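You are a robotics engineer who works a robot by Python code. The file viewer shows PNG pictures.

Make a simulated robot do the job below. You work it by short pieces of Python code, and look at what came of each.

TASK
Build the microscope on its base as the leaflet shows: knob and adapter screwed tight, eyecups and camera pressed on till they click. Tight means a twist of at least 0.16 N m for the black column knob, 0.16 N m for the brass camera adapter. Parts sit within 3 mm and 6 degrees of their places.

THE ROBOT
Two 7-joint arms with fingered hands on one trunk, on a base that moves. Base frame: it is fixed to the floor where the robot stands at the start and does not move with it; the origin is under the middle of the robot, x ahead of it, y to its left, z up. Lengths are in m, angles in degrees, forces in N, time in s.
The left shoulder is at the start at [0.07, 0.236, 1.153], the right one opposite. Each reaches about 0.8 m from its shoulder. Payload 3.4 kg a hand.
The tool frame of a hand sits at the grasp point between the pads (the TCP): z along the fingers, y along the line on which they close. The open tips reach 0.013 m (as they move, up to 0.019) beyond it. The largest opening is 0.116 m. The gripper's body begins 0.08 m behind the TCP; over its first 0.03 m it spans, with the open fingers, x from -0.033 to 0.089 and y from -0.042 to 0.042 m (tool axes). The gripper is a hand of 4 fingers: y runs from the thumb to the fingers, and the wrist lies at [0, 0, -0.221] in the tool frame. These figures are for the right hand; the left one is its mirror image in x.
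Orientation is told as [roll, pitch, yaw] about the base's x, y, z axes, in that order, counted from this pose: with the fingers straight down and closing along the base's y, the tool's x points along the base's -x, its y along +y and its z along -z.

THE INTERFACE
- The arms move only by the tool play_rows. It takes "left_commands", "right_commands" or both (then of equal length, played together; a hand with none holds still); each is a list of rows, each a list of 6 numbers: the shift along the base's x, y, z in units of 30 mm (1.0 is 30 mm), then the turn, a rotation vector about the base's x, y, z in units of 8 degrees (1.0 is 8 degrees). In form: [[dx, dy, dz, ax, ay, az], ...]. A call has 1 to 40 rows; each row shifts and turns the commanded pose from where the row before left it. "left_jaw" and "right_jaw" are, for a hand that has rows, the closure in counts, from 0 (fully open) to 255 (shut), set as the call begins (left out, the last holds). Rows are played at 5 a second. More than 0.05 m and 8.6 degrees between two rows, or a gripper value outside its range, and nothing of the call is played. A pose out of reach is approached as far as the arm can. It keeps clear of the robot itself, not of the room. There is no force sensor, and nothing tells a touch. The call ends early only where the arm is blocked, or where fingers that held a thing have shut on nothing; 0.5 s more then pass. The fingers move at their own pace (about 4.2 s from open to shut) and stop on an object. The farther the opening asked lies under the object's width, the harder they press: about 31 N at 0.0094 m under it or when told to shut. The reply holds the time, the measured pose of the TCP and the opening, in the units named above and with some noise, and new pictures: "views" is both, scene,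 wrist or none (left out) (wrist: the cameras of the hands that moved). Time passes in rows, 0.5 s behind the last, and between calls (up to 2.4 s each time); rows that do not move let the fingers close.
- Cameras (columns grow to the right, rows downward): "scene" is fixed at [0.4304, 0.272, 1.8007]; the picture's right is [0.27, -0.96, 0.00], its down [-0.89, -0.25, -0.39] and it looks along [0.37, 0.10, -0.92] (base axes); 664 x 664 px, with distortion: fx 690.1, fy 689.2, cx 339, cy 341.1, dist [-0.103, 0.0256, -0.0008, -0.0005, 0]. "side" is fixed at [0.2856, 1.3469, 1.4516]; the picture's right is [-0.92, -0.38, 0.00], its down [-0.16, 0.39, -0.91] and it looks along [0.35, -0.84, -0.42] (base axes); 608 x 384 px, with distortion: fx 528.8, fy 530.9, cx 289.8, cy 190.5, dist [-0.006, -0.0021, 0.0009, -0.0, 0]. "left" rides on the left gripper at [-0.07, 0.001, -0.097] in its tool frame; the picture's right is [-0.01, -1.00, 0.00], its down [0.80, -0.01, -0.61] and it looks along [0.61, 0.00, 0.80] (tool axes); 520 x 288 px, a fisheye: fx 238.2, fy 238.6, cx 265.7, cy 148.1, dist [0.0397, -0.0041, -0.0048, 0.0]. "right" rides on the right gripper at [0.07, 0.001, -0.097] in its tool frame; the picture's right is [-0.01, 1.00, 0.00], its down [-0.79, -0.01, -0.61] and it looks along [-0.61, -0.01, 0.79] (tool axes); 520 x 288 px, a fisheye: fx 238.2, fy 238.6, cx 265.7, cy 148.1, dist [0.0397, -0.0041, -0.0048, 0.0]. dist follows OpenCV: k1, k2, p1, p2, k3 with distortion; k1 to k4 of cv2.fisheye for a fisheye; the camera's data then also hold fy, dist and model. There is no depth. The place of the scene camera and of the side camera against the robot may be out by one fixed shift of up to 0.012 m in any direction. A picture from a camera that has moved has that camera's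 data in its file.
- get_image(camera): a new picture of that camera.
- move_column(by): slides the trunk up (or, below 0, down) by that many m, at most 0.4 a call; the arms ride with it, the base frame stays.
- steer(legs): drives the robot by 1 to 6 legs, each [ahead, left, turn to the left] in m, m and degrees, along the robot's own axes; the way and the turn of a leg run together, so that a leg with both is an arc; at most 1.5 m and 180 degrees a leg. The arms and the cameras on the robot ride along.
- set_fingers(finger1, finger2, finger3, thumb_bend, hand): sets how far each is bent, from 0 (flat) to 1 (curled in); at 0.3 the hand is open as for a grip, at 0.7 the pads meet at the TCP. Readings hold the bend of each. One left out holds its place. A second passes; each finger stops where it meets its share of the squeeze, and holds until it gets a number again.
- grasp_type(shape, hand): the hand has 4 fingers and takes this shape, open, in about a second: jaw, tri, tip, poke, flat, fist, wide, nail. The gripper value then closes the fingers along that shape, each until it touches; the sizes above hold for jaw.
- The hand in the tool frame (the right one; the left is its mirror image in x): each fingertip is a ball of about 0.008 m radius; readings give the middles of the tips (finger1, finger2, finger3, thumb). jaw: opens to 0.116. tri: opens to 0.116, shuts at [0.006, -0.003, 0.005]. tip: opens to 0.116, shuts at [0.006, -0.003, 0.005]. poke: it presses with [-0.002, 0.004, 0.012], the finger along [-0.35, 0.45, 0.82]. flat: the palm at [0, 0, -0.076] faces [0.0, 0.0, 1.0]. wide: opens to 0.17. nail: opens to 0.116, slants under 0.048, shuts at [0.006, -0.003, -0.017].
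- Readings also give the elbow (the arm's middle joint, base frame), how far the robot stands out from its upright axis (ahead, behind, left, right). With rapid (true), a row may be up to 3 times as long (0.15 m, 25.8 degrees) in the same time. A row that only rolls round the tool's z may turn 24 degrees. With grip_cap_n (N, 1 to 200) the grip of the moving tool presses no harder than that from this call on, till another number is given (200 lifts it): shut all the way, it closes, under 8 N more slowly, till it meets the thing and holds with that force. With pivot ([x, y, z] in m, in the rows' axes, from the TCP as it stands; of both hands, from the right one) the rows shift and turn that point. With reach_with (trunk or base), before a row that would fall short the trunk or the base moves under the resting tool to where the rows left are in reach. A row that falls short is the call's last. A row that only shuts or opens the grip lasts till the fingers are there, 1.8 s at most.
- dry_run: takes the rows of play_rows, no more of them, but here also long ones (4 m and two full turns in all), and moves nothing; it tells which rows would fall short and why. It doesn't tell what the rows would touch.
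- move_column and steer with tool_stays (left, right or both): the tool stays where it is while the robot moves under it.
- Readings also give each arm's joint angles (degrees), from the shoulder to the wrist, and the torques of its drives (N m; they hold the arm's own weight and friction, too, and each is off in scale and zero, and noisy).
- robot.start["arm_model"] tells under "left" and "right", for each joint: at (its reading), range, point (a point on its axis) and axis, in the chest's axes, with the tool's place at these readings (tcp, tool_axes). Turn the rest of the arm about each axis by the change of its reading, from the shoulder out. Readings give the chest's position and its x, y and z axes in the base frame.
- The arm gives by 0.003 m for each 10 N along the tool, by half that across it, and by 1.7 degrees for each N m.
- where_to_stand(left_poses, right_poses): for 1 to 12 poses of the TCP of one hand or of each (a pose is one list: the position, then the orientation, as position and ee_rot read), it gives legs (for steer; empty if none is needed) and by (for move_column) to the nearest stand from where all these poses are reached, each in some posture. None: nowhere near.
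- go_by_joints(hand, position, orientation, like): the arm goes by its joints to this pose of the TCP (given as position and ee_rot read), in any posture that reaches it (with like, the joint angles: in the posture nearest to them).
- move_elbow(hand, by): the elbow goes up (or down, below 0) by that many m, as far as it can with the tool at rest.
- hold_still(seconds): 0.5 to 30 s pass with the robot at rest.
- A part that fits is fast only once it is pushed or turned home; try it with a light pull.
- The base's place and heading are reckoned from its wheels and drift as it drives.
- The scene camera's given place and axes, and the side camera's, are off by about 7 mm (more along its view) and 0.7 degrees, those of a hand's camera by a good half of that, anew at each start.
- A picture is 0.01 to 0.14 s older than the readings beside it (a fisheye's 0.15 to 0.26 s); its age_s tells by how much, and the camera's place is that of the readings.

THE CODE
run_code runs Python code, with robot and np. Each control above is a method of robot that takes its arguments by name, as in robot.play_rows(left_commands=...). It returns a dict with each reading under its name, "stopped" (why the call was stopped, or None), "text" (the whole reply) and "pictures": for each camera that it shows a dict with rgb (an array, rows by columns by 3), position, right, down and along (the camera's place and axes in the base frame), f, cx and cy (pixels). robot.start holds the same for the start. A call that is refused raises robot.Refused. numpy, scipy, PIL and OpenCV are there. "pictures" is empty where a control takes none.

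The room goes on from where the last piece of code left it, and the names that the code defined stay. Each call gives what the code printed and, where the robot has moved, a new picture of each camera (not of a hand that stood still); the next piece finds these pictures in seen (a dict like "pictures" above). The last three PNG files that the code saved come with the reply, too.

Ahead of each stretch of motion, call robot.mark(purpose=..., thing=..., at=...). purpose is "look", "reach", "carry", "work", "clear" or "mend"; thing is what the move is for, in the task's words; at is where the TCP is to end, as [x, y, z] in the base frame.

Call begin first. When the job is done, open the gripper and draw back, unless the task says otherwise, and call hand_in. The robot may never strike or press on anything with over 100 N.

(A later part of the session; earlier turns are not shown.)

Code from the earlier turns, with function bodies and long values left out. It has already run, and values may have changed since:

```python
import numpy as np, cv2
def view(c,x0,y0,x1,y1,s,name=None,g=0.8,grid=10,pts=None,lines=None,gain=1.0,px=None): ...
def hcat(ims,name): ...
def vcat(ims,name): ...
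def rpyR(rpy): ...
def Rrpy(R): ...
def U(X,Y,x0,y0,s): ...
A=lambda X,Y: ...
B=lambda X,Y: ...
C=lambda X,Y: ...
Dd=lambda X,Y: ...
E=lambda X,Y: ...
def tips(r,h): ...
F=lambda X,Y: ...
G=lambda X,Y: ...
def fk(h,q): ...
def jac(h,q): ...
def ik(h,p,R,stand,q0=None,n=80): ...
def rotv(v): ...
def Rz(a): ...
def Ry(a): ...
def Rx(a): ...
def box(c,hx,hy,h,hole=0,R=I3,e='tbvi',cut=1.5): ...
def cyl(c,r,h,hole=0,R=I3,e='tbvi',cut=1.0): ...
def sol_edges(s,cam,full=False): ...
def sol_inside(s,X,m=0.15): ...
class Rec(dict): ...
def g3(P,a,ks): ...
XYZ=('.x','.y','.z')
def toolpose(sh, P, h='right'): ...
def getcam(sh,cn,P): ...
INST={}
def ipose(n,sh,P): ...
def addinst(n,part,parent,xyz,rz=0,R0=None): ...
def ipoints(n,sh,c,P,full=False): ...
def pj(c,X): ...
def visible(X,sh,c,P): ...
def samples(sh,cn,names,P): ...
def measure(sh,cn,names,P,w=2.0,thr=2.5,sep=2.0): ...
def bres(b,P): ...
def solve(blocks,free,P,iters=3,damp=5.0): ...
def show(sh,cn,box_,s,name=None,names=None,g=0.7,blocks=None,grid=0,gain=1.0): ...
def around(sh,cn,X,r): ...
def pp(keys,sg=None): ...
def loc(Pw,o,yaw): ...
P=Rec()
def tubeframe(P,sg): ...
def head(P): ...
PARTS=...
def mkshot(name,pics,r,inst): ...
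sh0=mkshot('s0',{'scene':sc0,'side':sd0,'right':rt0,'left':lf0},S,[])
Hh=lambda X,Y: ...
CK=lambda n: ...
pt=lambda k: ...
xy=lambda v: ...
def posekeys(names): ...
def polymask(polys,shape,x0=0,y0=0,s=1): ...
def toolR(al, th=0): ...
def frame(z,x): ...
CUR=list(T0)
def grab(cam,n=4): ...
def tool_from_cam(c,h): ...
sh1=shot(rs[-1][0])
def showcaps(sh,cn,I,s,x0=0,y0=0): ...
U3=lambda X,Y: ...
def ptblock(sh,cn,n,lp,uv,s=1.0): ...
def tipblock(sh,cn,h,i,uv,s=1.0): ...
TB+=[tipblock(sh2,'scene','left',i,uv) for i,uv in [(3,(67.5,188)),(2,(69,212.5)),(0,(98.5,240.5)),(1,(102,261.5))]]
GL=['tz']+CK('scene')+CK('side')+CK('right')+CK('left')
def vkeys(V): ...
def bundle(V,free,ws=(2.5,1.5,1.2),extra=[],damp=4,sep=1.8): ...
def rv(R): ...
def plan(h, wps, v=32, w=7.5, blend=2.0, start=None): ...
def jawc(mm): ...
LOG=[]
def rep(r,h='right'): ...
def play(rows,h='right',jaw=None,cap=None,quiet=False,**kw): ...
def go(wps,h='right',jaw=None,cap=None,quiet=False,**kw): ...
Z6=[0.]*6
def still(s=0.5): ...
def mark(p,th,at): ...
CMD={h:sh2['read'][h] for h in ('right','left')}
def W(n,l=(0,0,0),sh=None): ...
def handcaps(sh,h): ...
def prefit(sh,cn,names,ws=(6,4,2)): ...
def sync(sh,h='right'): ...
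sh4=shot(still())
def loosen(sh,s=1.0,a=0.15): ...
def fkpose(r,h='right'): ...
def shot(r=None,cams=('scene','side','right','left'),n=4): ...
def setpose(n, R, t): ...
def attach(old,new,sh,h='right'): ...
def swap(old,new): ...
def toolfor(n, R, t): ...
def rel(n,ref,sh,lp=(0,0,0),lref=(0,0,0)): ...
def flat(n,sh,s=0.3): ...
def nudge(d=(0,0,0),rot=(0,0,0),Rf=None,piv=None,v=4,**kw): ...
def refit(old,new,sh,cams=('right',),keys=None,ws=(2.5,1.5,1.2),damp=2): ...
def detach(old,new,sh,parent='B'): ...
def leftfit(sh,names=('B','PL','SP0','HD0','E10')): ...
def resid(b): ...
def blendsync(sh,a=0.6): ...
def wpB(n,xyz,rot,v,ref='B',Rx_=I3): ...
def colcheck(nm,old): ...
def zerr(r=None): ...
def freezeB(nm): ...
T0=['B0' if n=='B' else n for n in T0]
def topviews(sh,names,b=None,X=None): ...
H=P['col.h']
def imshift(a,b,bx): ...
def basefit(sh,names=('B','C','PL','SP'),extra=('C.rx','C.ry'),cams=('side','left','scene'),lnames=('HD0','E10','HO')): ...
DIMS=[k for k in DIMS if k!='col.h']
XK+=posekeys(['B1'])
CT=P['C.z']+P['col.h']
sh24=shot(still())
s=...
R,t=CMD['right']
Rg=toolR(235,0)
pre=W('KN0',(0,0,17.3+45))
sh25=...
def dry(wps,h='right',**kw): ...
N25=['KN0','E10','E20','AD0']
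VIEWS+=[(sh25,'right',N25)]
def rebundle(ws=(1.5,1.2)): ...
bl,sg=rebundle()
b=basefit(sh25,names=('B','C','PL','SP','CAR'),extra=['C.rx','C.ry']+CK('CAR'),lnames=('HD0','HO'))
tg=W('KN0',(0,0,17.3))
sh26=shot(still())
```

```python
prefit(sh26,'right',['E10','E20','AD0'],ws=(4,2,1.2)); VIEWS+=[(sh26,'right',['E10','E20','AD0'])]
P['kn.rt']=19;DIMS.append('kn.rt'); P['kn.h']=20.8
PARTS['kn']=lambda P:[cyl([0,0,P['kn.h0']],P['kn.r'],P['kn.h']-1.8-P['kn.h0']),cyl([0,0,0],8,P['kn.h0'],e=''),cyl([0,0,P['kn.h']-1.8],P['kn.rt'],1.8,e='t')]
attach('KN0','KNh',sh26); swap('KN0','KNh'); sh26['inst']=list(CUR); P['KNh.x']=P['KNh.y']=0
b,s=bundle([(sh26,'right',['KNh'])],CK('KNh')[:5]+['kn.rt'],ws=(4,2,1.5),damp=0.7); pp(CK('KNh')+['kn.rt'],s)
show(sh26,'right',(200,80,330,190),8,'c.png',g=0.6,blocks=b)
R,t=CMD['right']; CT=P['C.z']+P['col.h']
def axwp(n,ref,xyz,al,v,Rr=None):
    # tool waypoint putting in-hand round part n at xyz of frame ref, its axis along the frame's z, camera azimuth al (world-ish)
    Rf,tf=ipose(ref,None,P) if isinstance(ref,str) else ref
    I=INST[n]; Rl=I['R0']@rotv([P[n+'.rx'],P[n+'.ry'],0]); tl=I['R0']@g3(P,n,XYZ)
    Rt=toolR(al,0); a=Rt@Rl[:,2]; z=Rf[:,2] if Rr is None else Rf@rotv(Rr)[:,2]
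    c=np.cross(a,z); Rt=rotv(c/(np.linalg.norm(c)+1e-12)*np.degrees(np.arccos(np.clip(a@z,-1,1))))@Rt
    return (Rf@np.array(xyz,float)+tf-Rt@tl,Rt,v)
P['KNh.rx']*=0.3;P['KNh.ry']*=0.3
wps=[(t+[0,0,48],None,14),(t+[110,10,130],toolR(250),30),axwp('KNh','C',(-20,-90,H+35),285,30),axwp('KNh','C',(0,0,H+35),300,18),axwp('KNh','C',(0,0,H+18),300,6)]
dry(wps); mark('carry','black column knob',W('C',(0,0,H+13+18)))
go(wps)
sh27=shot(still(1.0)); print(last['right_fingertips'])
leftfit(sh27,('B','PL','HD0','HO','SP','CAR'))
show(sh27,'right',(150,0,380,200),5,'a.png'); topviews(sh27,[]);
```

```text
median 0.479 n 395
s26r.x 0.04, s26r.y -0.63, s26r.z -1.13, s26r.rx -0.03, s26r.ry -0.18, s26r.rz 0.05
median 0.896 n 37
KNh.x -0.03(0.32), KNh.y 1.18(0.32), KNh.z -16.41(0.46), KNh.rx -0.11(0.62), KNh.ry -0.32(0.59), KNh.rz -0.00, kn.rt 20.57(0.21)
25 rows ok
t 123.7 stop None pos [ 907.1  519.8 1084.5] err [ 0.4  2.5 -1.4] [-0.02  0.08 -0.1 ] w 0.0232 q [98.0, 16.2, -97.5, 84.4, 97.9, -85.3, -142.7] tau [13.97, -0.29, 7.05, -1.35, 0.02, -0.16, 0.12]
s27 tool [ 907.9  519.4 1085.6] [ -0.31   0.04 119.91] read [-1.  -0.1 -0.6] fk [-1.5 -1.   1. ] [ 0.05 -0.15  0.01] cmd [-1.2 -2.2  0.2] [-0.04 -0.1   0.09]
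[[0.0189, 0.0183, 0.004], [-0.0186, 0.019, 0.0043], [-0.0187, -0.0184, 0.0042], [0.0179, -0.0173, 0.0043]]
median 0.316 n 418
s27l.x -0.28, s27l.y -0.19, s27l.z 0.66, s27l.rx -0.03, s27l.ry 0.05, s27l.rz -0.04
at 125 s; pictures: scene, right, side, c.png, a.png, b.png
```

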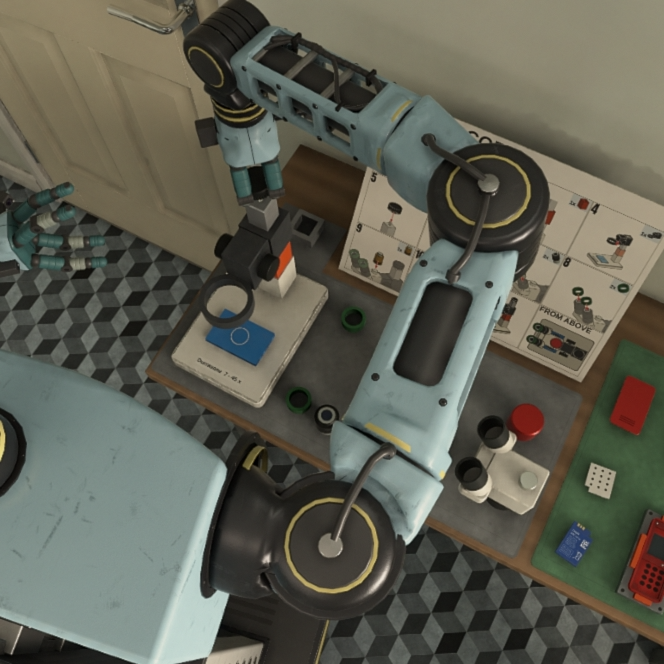

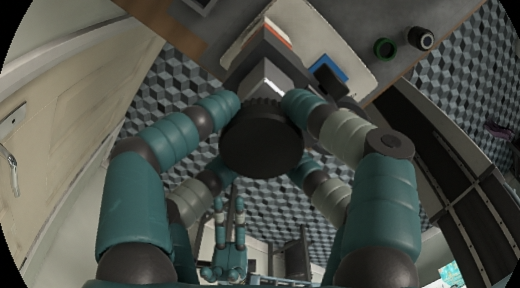

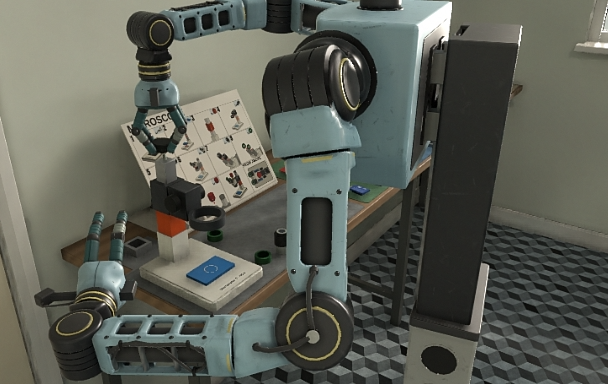

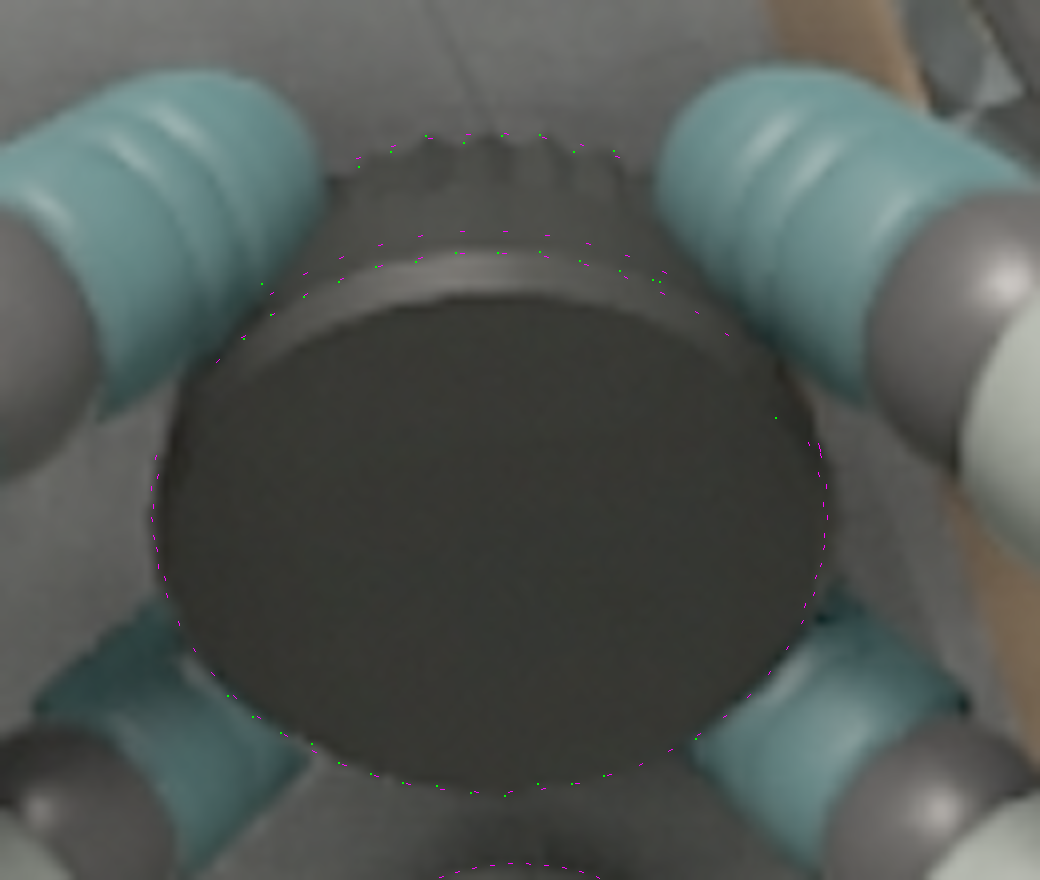

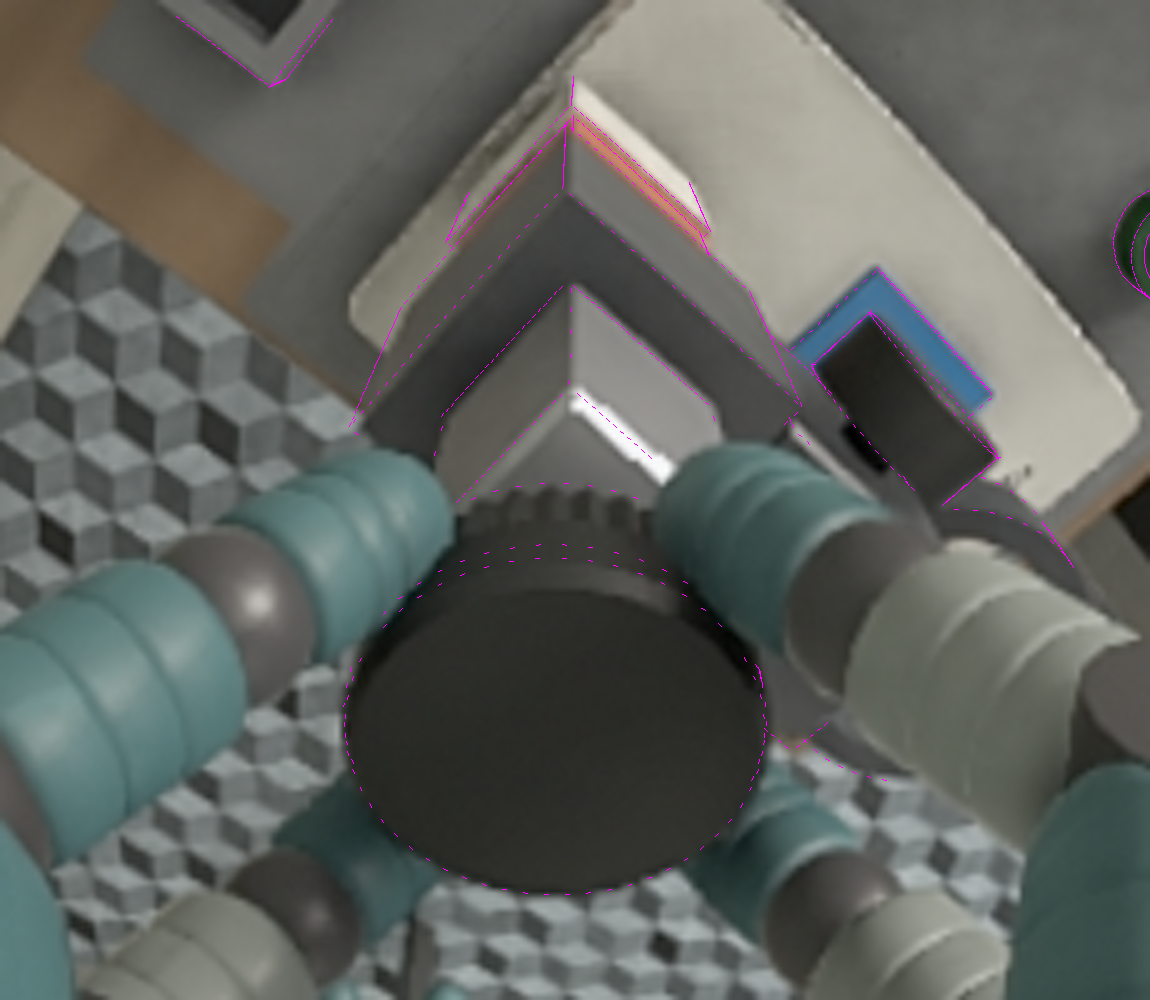

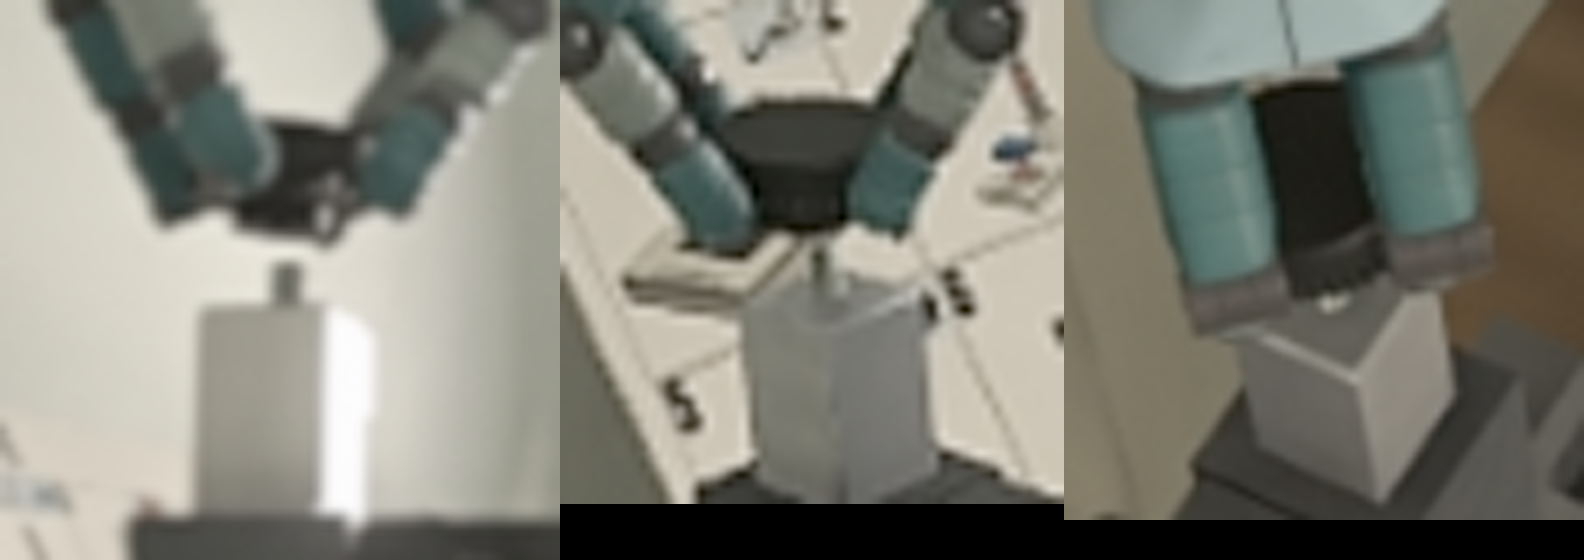

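```python
sh27['skip']={('right','C'):('0t0','0t1','0t2','0t3')}
b,s=bundle([(sh27,'right',['C','CAR','PL','HO','U10','E10','SP'])],CK('s27r'),ws=(2.5,1.5,1.2),damp=1.0); pp(CK('s27r'),s)
print(rel('KNh','C',sh27,lref=(0,0,H)))
X=W('C',(0,0,H+18))
hcat([show(sh27,'left',around(sh27,'left',X,22),16,names=[],g=0.6).rotate(90,expand=True),show(sh27,'left',around(sh27,'left',X,22),16,names=['C','KNh'],g=0.6).rotate(90,expand=True)],'a.png')
hcat([show(sh27,'side',around(sh27,'side',X,16),20,names=['C','KNh'],g=0.6),show(sh27,'scene',around(sh27,'scene',X,28),12,names=['C','KNh'],g=0.6)],'b.png')
X=W('KN0',(0,0,5))
hcat([show(sh0,'side',around(sh0,'side',X,14),18,names=[],g=0.6),show(sh1,'left',around(sh1,'left',X,14),18,names=[],g=0.6),show(sh27,'left',around(sh27,'left',X,14),18,names=[],g=0.6)],'c.png')
```

```text
median 0.415 n 403
s27r.x 1.07(0.09), s27r.y -0.15(0.12), s27r.z 0.89(0.31), s27r.rx 0.08(0.04), s27r.ry 0.06(0.05), s27r.rz -0.09(0.04)
(array([ 1.67,  2.52, 18.64]), array([ 0.19,  0.09, 78.1 ]))
at 125 s; pictures: a.png, b.png, c.png
```

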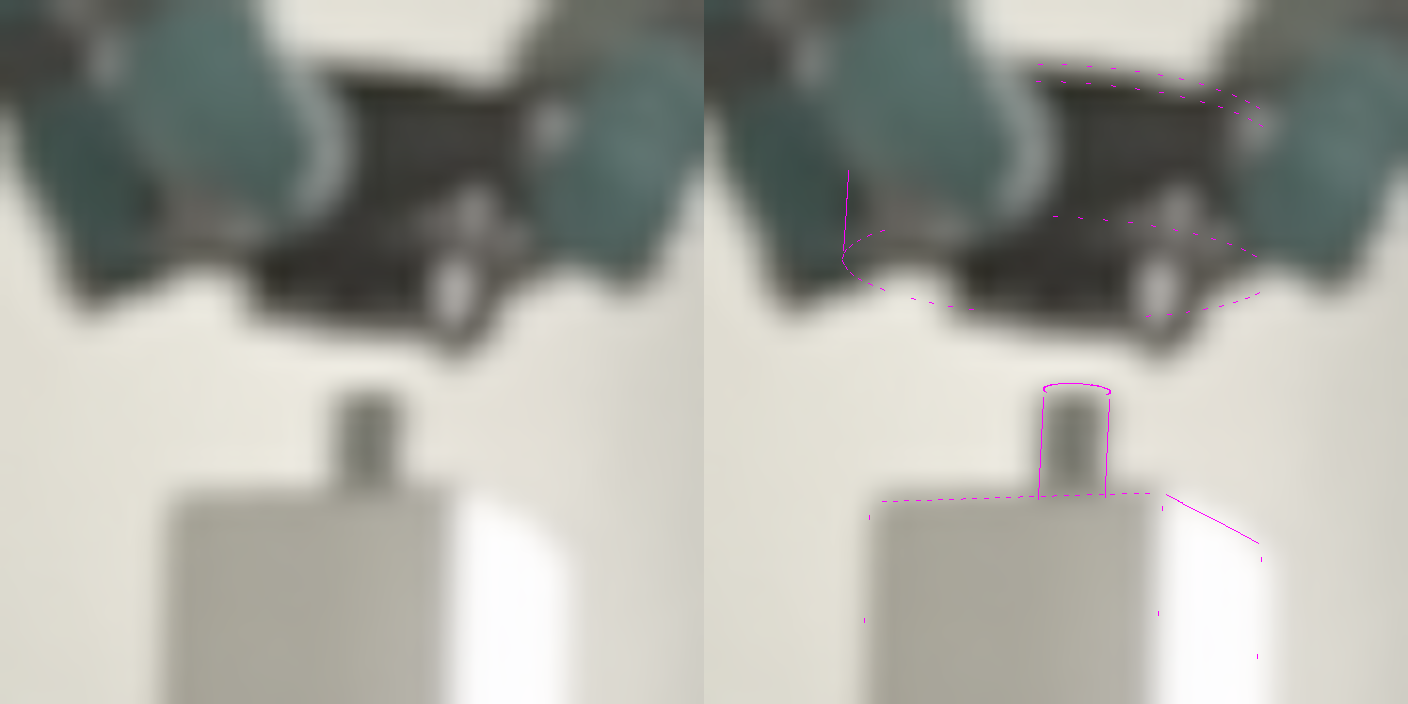

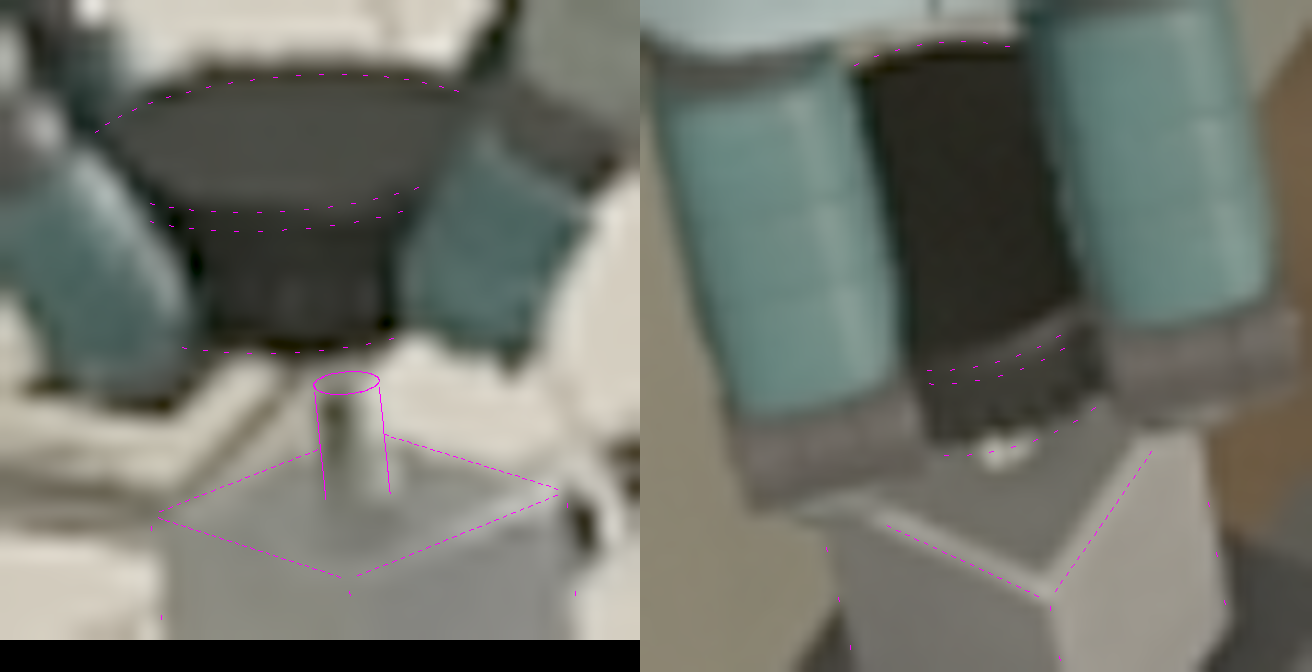

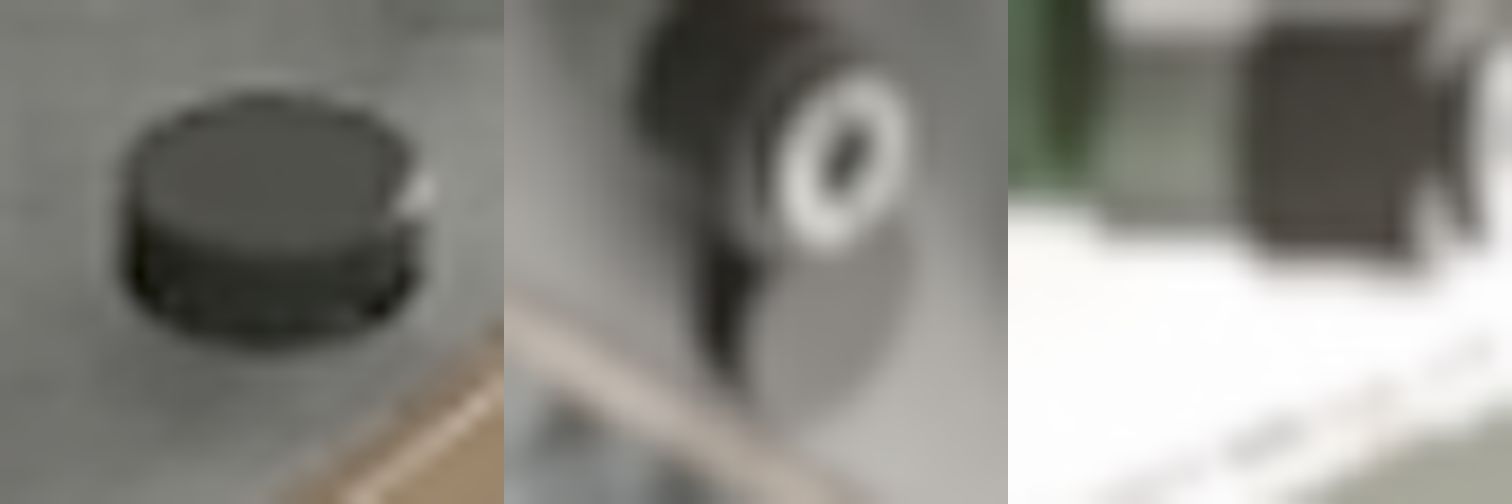

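```python
PARTS['kn']=lambda P:[cyl([0,0,P['kn.h0']],P['kn.r'],P['kn.h']-1.8-P['kn.h0']),cyl([0,0,0],13,P['kn.h0'],e='bv'),cyl([0,0,P['kn.h']-1.8],P['kn.rt'],1.8,e='t')]
blendsync(sh27,0.75)
go([axwp('KNh','C',(0,0,H+14.3),300,2.5)],blend=1)
def kncheck():
    sh=shot(still()); leftfit(sh,('B','PL','HD0','HO','SP','CAR'))
    sh['skip']={('right','C'):('0t0','0t1','0t2','0t3')}
    b,s=bundle([(sh,'right',['C','CAR','PL','HO','U10','E10','SP','U20','HD0','CM0'])],CK(sh['name']+'r'),ws=(3,1.5,1.2),damp=1.0); pp(CK(sh['name']+'r'),s)
    print(rel('KNh','C',sh,lref=(0,0,H)),'true-cmd',(toolpose(sh,P)[1]-CMD['right'][1]).round(2),last['right_fingertips'])
    X=W('C',(0,0,H+14))
    hcat([show(sh,'left',around(sh,'left',X,22),13,names=['C','KNh'],g=0.6).rotate(90,expand=True),show(sh,'right',(190,50,335,190),5,g=0.6)],'a.png')
    return sh
sh28=kncheck()
```

```text
t 126.3 stop None pos [ 905.8  515.8 1079.6] err [-1.  -1.5 -2.6] [-0.02  0.08 -0.1 ] w 0.0232 q [97.7, 17.0, -97.8, 85.6, 97.4, -84.9, -142.3] tau [12.79, -0.19, 7.01, -1.14, 0.02, -0.09, 0.04]
s28 tool [ 906.   516.3 1080.6] [ -0.33   0.07 119.89] read [-0.2 -0.6 -1. ] fk [-1.4 -1.1  1. ] [-0.03 -0.12  0.03] cmd [0.8 0.9 1.6] [-0.02 -0.07  0.11]
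median 0.323 n 419
s28l.x -0.26, s28l.y -0.22, s28l.z 0.68, s28l.rx -0.03, s28l.ry 0.06, s28l.rz -0.04
median 0.396 n 410
s28r.x 1.08(0.09), s28r.y 0.15(0.12), s28r.z 1.32(0.31), s28r.rx 0.12(0.04), s28r.ry 0.09(0.05), s28r.rz -0.07(0.04)
(array([ 0.42, -0.67, 14.04]), array([ 0.21,  0.08, 78.1 ])) true-cmd [ 0.3  -0.79 -0.26] [[0.0189, 0.0183, 0.004], [-0.0186, 0.019, 0.0043], [-0.0187, -0.0184, 0.0042], [0.0179, -0.0173, 0.0043]]
at 127 s; pictures: scene, right, side, a.png
```

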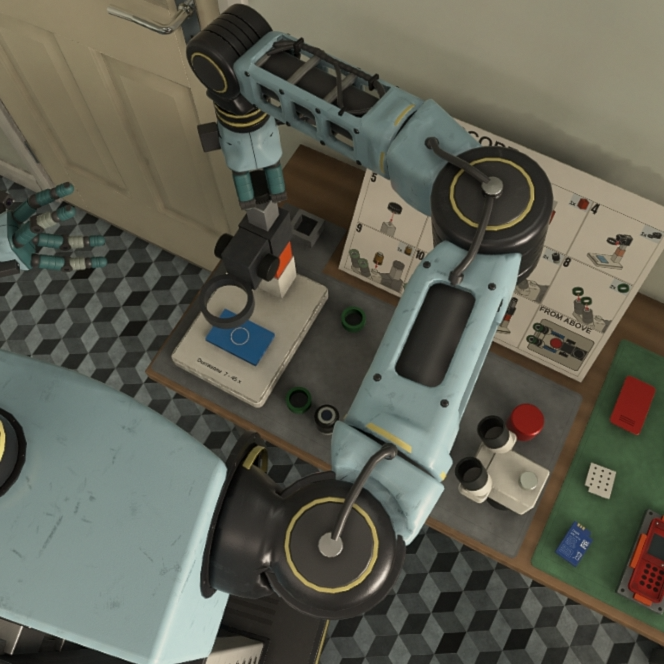

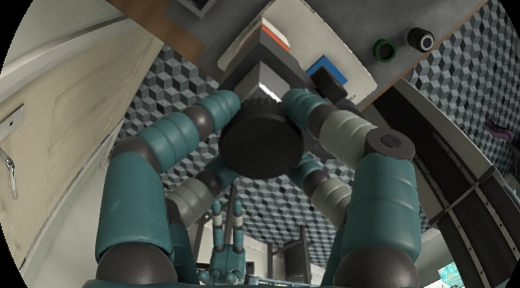

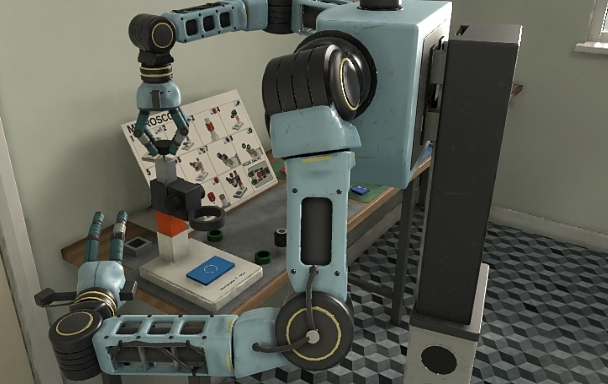

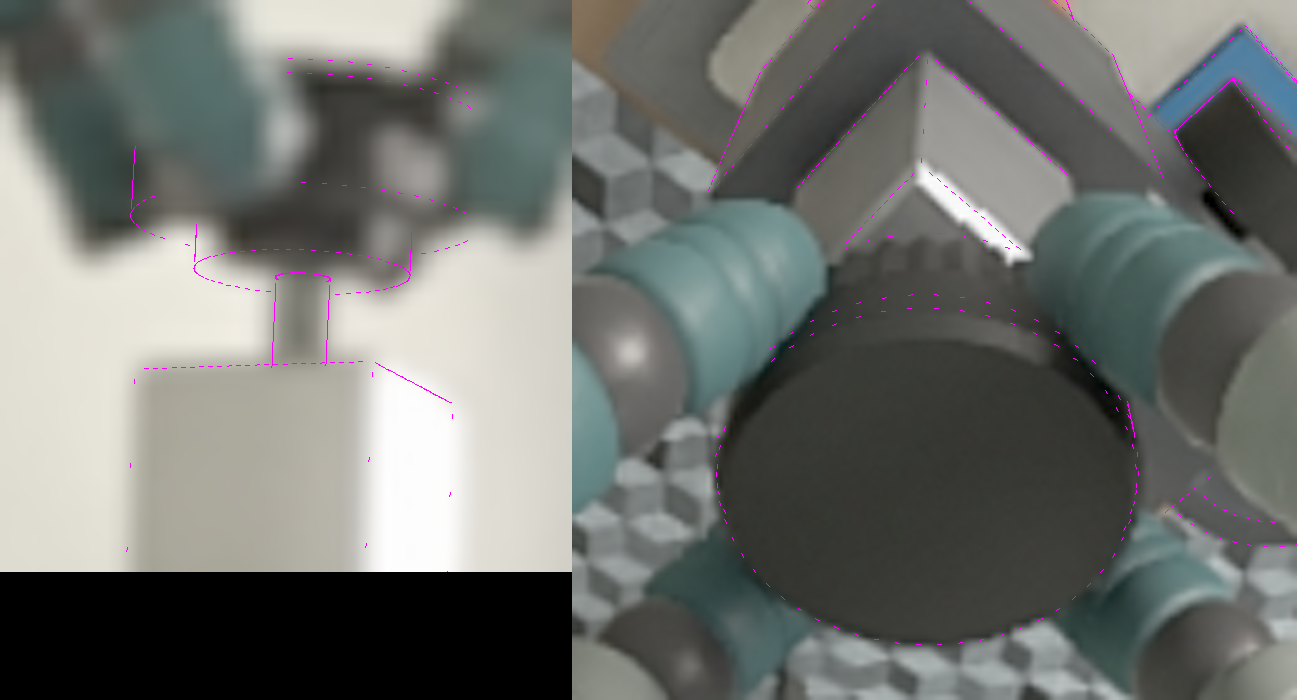

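```python
SIG=np.array([.45,.45,.3,.3,.07,.08,.03])
def taus(rs_): return np.mean([r_['right_joint torques'] for r_ in rs_],0)
def force(rs_,base):
    J=jac('right',rs_[-1]['right_joint angles']); d=taus(rs_)-base
    A_=np.r_[J.T/SIG[:,None],np.diag([1/30]*3+[1/0.3]*3)]; w=np.linalg.lstsq(A_,np.r_[d/SIG,np.zeros(6)],rcond=None)[0]
    return (-w).round(2)   # load on the hand
TAU0=taus([l[0] for l in LOG[-4:]]); print(TAU0)
blendsync(sh28,0.4)
r1=go([axwp('KNh','C',(0,0,H+10.5),300,1.2)],blend=1)
sh29=kncheck(); print(force([r1,last],TAU0))
```

```text
[13.43   -0.405   7.005  -1.325   0.0325 -0.12    0.08  ]
t 128.1 stop None pos [ 906.6  517.4 1076.2] err [-0.2  0.2 -2.2] [-0.02  0.08 -0.1 ] w 0.0232 q [97.3, 16.8, -97.9, 85.6, 97.1, -84.6, -142.1] tau [12.9, -1.02, 6.8, -1.27, -0.01, -0.06, 0.11]
s29 tool [ 906.3  517.3 1076.7] [ -0.3    0.07 119.91] read [ 0.3  0.2 -0.6] fk [-2.5 -0.7  1.4] [ 0.02 -0.11  0.03] cmd [ 0.5 -0.1  1.6] [-0.01 -0.1   0.09]
median 0.341 n 423
s29l.x -0.28, s29l.y -0.24, s29l.z 0.68, s29l.rx -0.03, s29l.ry 0.05, s29l.rz -0.04
median 0.371 n 411
s29r.x 0.38(0.08), s29r.y 0.59(0.11), s29r.z 1.39(0.30), s29r.rx 0.12(0.04), s29r.ry 0.09(0.04), s29r.rz -0.06(0.04)
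(array([-0.3 ,  0.68, 10.27]), array([ 0.21,  0.12, 78.12])) true-cmd [-0.08  0.69 -0.24] [[0.0189, 0.0183, 0.004], [-0.0186, 0.019, 0.0043], [-0.0187, -0.0184, 0.0042], [0.0179, -0.0173, 0.0043]]
[-0.17 -0.55  0.88  0.09 -0.01  0.01]
at 129 s; pictures: scene, right, side, a.png
```

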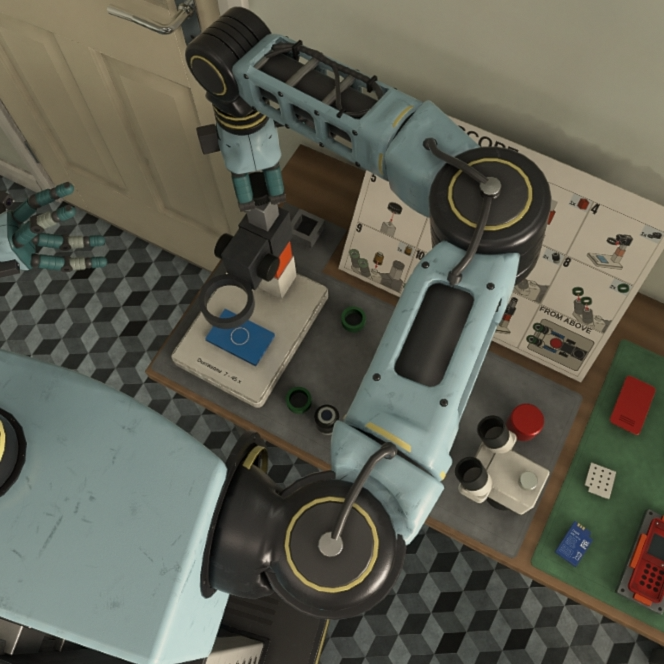

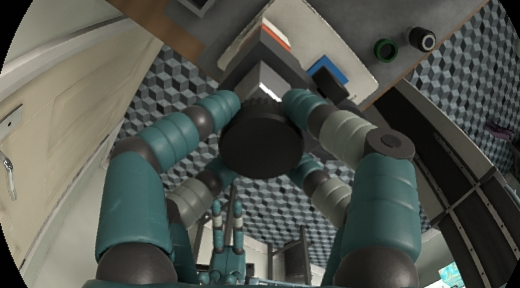

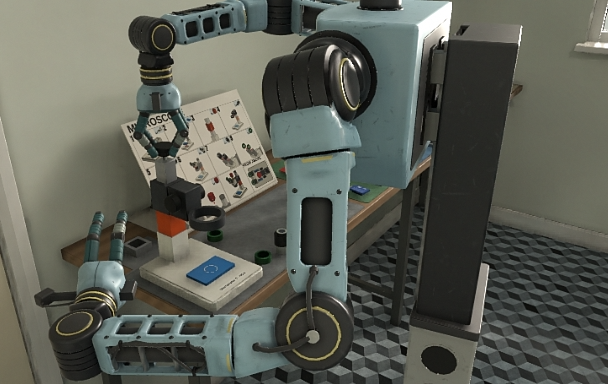

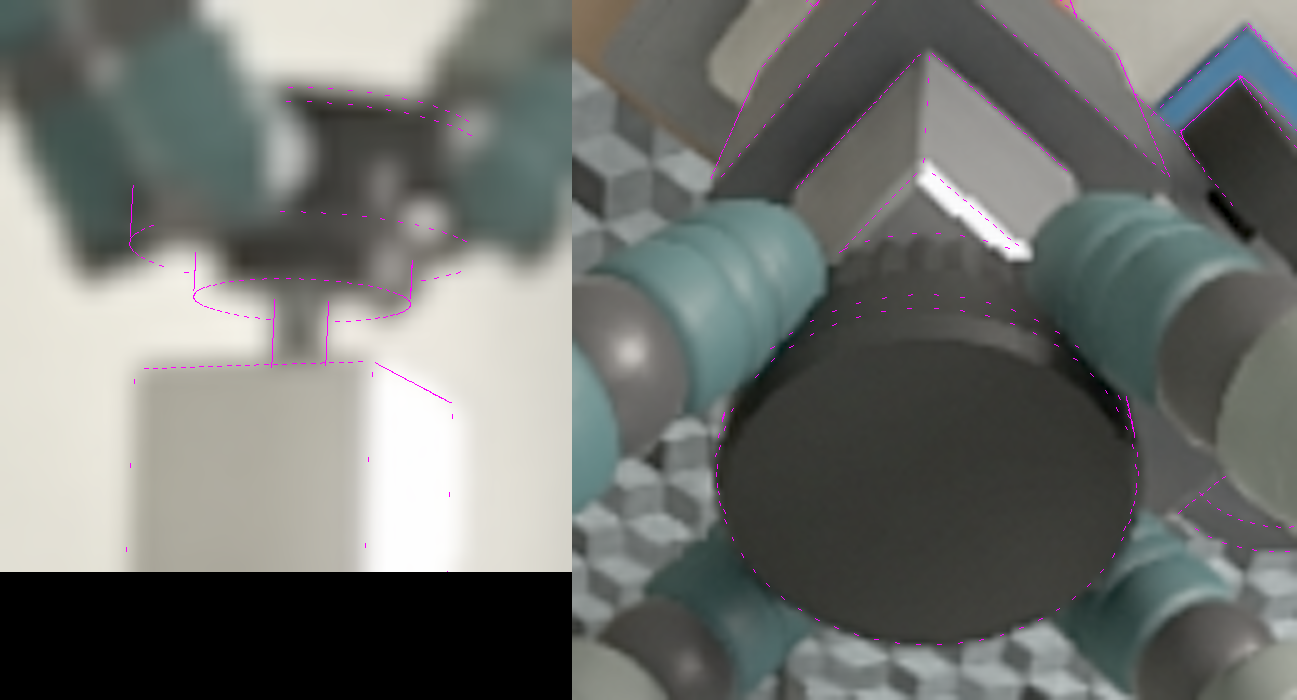

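```python
for z in (8,5.5,3,1,-1):
    r1=go([axwp('KNh','C',(0,0,H+z),300,1.3)],blend=1,quiet=True); f=force([r1],TAU0); print(z,f,round(zerr(),1))
    if f[2]>3.5: break
sh30=kncheck(); print(force([r1,last],TAU0))
```

```text
8 [ 0.16  0.45  1.27 -0.16  0.08 -0.02] -0.4
5.5 [-1.11 -0.34  1.66  0.16 -0.08 -0.01] -1.1
3 [1.24 0.45 3.69 0.08 0.06 0.01] -0.4
s30 tool [ 905.8  516.6 1070.9] [ -0.34  -0.09 119.86] read [ 0.4 -0.1 -0.8] fk [-1.4 -0.8  1.2] [ 0.02 -0.26  0.01] cmd [ 1.   0.6 -0. ] [-0.16 -0.14  0.14]
median 0.34 n 422
s30l.x -0.28, s30l.y -0.11, s30l.z 0.62, s30l.rx -0.03, s30l.ry 0.06, s30l.rz -0.04
median 0.365 n 406
s30r.x 0.88(0.08), s30r.y 0.92(0.11), s30r.z 1.14(0.32), s30r.rx 0.04(0.04), s30r.ry 0.03(0.05), s30r.rz -0.01(0.04)
(array([-0.21,  0.3 ,  4.15]), array([ 0.27,  0.07, 78.13])) true-cmd [-0.1   0.28  1.14] [[0.019, 0.0167, 0.0044], [-0.0192, 0.0179, 0.0033], [-0.0187, -0.0169, 0.0035], [0.0195, -0.0175, 0.0044]]
[1.16 0.44 3.22 0.14 0.02 0.01]
at 131 s; pictures: scene, right, side, a.png
```

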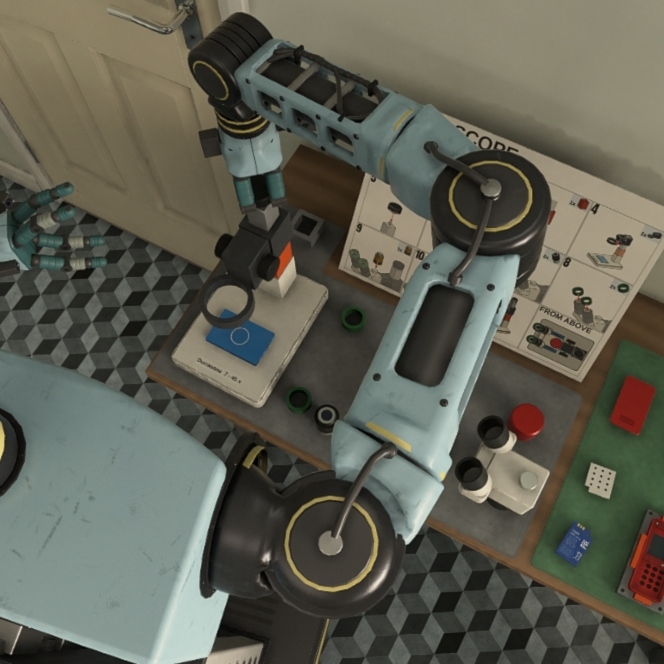

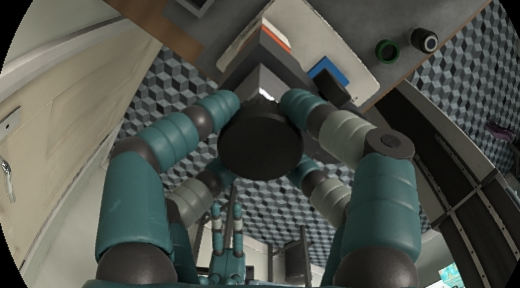

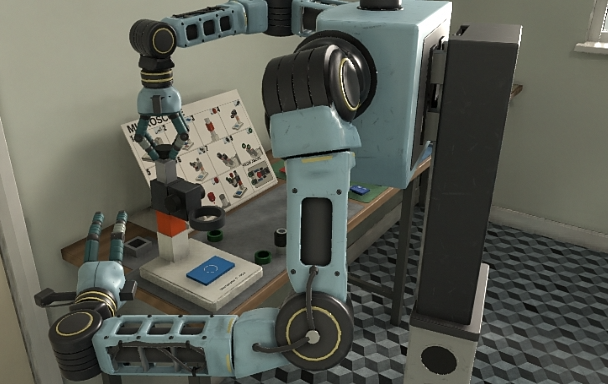

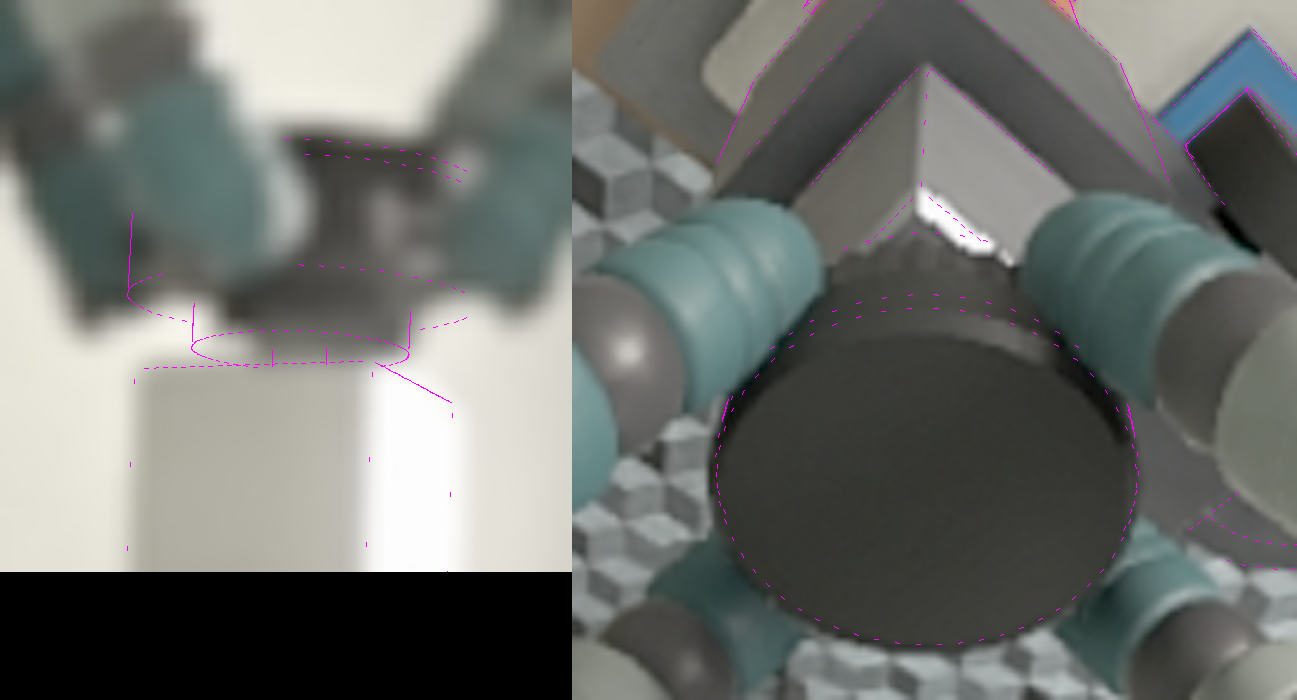

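```python
def screw(ang,dz,piv,ax,step=15,**kw):
    R,t=CMD['right']; n=max(2,int(np.ceil(abs(ang)/step))+1); w=np.ones(n); w[0]=w[-1]=0.5; w=w/w.sum(); rows=[]; a=0; p0=t
    for x in w:
        a+=x; p=piv+rotv(ax*ang*a)@(t-piv)+ax*dz*a
        rows.append([float(v) for v in np.r_[(p-p0)/30,ax*ang*x/8]]); p0=p
    try: return play(rows,**kw)
    except robot.Refused as e:
        print('refused',str(e)[:100]); return play(rows,rapid=True,**kw)
mark('work','black column knob',CMD['right'][1]-[0,0,2])
R,t=CMD['right']; AX=-R[:,2]; PIV=t+R@[0,0.7,0]
r1=screw(-150,-0.9,PIV,AX)
sh31=kncheck(); print(force([r1,last],TAU0))
```

```text
t 134.0 stop None pos [ 904.8  516.6 1068.9] err [-1.1  0.3 -1.1] [-0.51  0.05  0.2 ] w 0.0226 q [101.9, 15.9, -104.7, 85.8, 101.9, -79.8, 7.1] tau [11.67, -0.75, 5.14, -1.12, 0.27, -0.49, 0.13]
s31 tool [ 905.1  516.3 1070.3] [ -0.22  -0.49 -29.86] read [-0.3  0.3 -1.4] fk [-1.5 -2.7  0.5] [ 0.17 -0.15 -0.02] cmd [ 0.8 -0.  -0.3] [ 0.52 -0.07 -0.14]
median 0.304 n 424
s31l.x -0.21, s31l.y -0.12, s31l.z 0.52, s31l.rx -0.04, s31l.ry 0.06, s31l.rz -0.04
median 0.563 n 489
s31r.x -0.01(0.10), s31r.y 0.80(0.07), s31r.z 0.84(0.24), s31r.rx -0.08(0.03), s31r.ry 0.01(0.04), s31r.rz -0.05(0.03)
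(array([ 0.67, -0.33,  3.29]), array([ -0.13,  -0.3 , -71.63])) true-cmd [-0.78  0.84  1.19] [[0.019, 0.0167, 0.0044], [-0.0192, 0.0179, 0.0033], [-0.0187, -0.0169, 0.0035], [0.0195, -0.0175, 0.0044]]
[ 0.42  1.23  4.21  0.   -0.24  0.03]
at 134 s; pictures: scene, right, side, a.png
```

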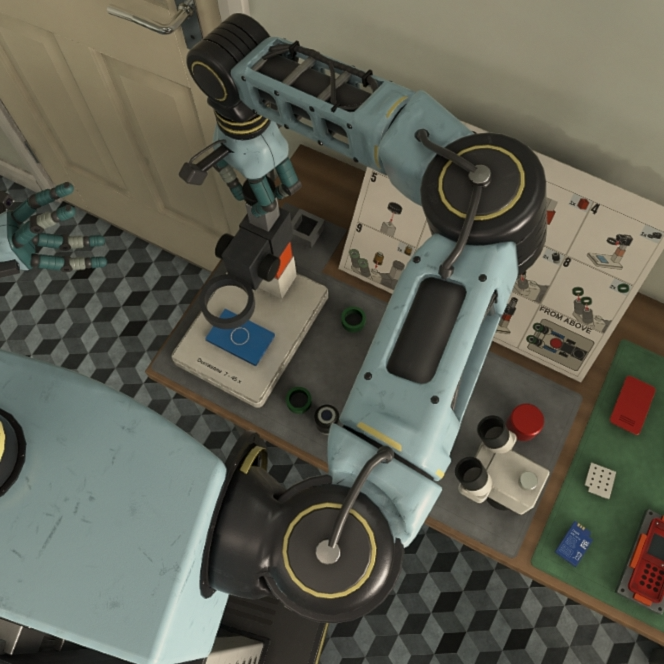

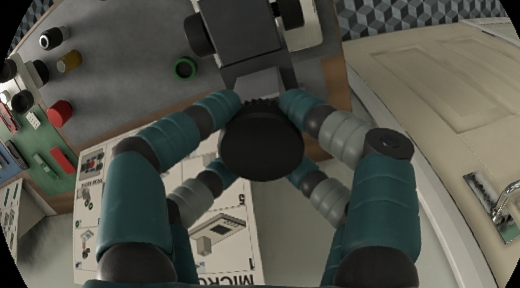

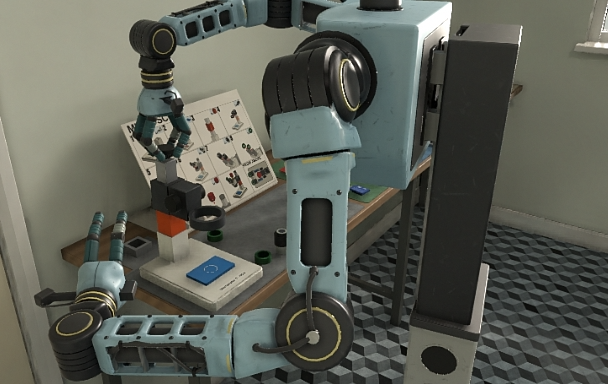

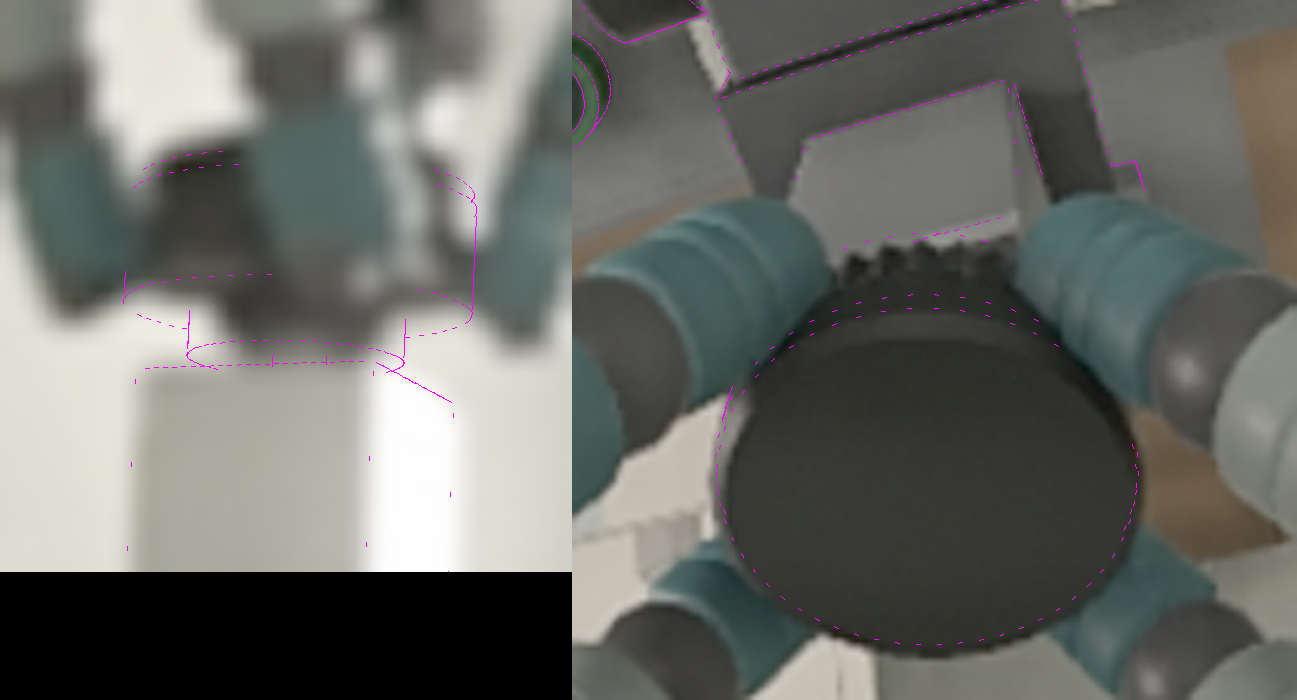

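```python
r1=screw(-150,-0.3,PIV,AX)
sh32=kncheck(); print(force([r1,last],TAU0))
PARTS['kn2']=lambda P:[cyl([0,0,P['kn.h0']],20.0,P['kn.h']-2.5-P['kn.h0'],e=''),cyl([0,0,0],11,P['kn.h0'],e=''),cyl([0,0,P['kn.h']-1.8],P['kn.rt'],1.8,e='t')]
def knz(sh,z0=4.5):
    addinst('KN','kn2','C',(0,0,H+z0)); old=sh['inst']; sh['inst']=['KN' if n.startswith('KN') else n for n in old]; o=[]
    for c in ('right','side','scene','left'):
        P['KN.z']=H+z0
        for w in (3,1.5):
            b=measure(sh,c,['KN'],P,w=w)
            for x in b:
                cam=getcam(sh,c,P); X=ipoints('KN',sh,cam,P)[x['idx']]; d=(W('KN')-cam['t'])*[1,1,0]; d/=np.linalg.norm(d); k=((X-W('KN'))@d*(-1 if c=='left' else 1))>10
                for kk in ('idx','uv','nr','w','N'): x[kk]=x[kk][k]
            b=[x for x in b if len(x['idx'])]
            if b: solve(b,['KN.z'],P)
        o.append(round(P['KN.z']-H,2) if b else None)
    sh['inst']=old; return o
for s_ in (sh30,sh31,sh32): print(s_['name'],knz(s_))
print(knz(sh29,10.3))
```

```text
t 137.2 stop None pos [ 904.8  517.2 1069.7] err [-1.4 -0.4  0. ] [ 0.01 -0.11 -0.  ] w 0.0227 q [110.0, 13.0, -115.1, 85.9, 111.4, -72.0, 155.2] tau [11.54, -1.41, 6.33, -1.87, 0.57, -0.24, 0.13]
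s32 tool [ 904.3  517.5 1070.5] [ -0.09   0.28 179.81] read [ 0.5 -0.2 -0.8] fk [-1.6 -2.2  0.3] [ 0.04 -0.2   0.04] cmd [ 1.9  0.  -0.8] [-0.   -0.11  0.19]
median 0.294 n 423
s32l.x -0.14, s32l.y -0.13, s32l.z 0.60, s32l.rx -0.03, s32l.ry 0.06, s32l.rz -0.02
median 0.677 n 454
s32r.x 1.98(0.11), s32r.y 0.90(0.09), s32r.z -0.24(0.28), s32r.rx -0.02(0.04), s32r.ry 0.18(0.04), s32r.rz -0.03(0.03)
(array([-0.36, -0.07,  2.39]), array([  0.07,   0.14, 138.07])) true-cmd [0.1  0.86 0.59] [[0.019, 0.0167, 0.0044], [-0.0192, 0.0179, 0.0033], [-0.0187, -0.0169, 0.0035], [0.0183, -0.0157, 0.003]]
[-0.8  -0.61  2.59 -0.01 -0.66  0.04]
s30 [np.float64(6.34), np.float64(7.07), None, np.float64(6.85)]
s31 [np.float64(6.27), np.float64(6.83), np.float64(4.7), np.float64(5.92)]
s32 [np.float64(4.93), np.float64(6.23), np.float64(4.8), np.float64(5.9)]
[np.float64(11.66), np.float64(12.85), np.float64(11.44), np.float64(11.6)]
at 138 s; pictures: scene, right, side, a.png
```

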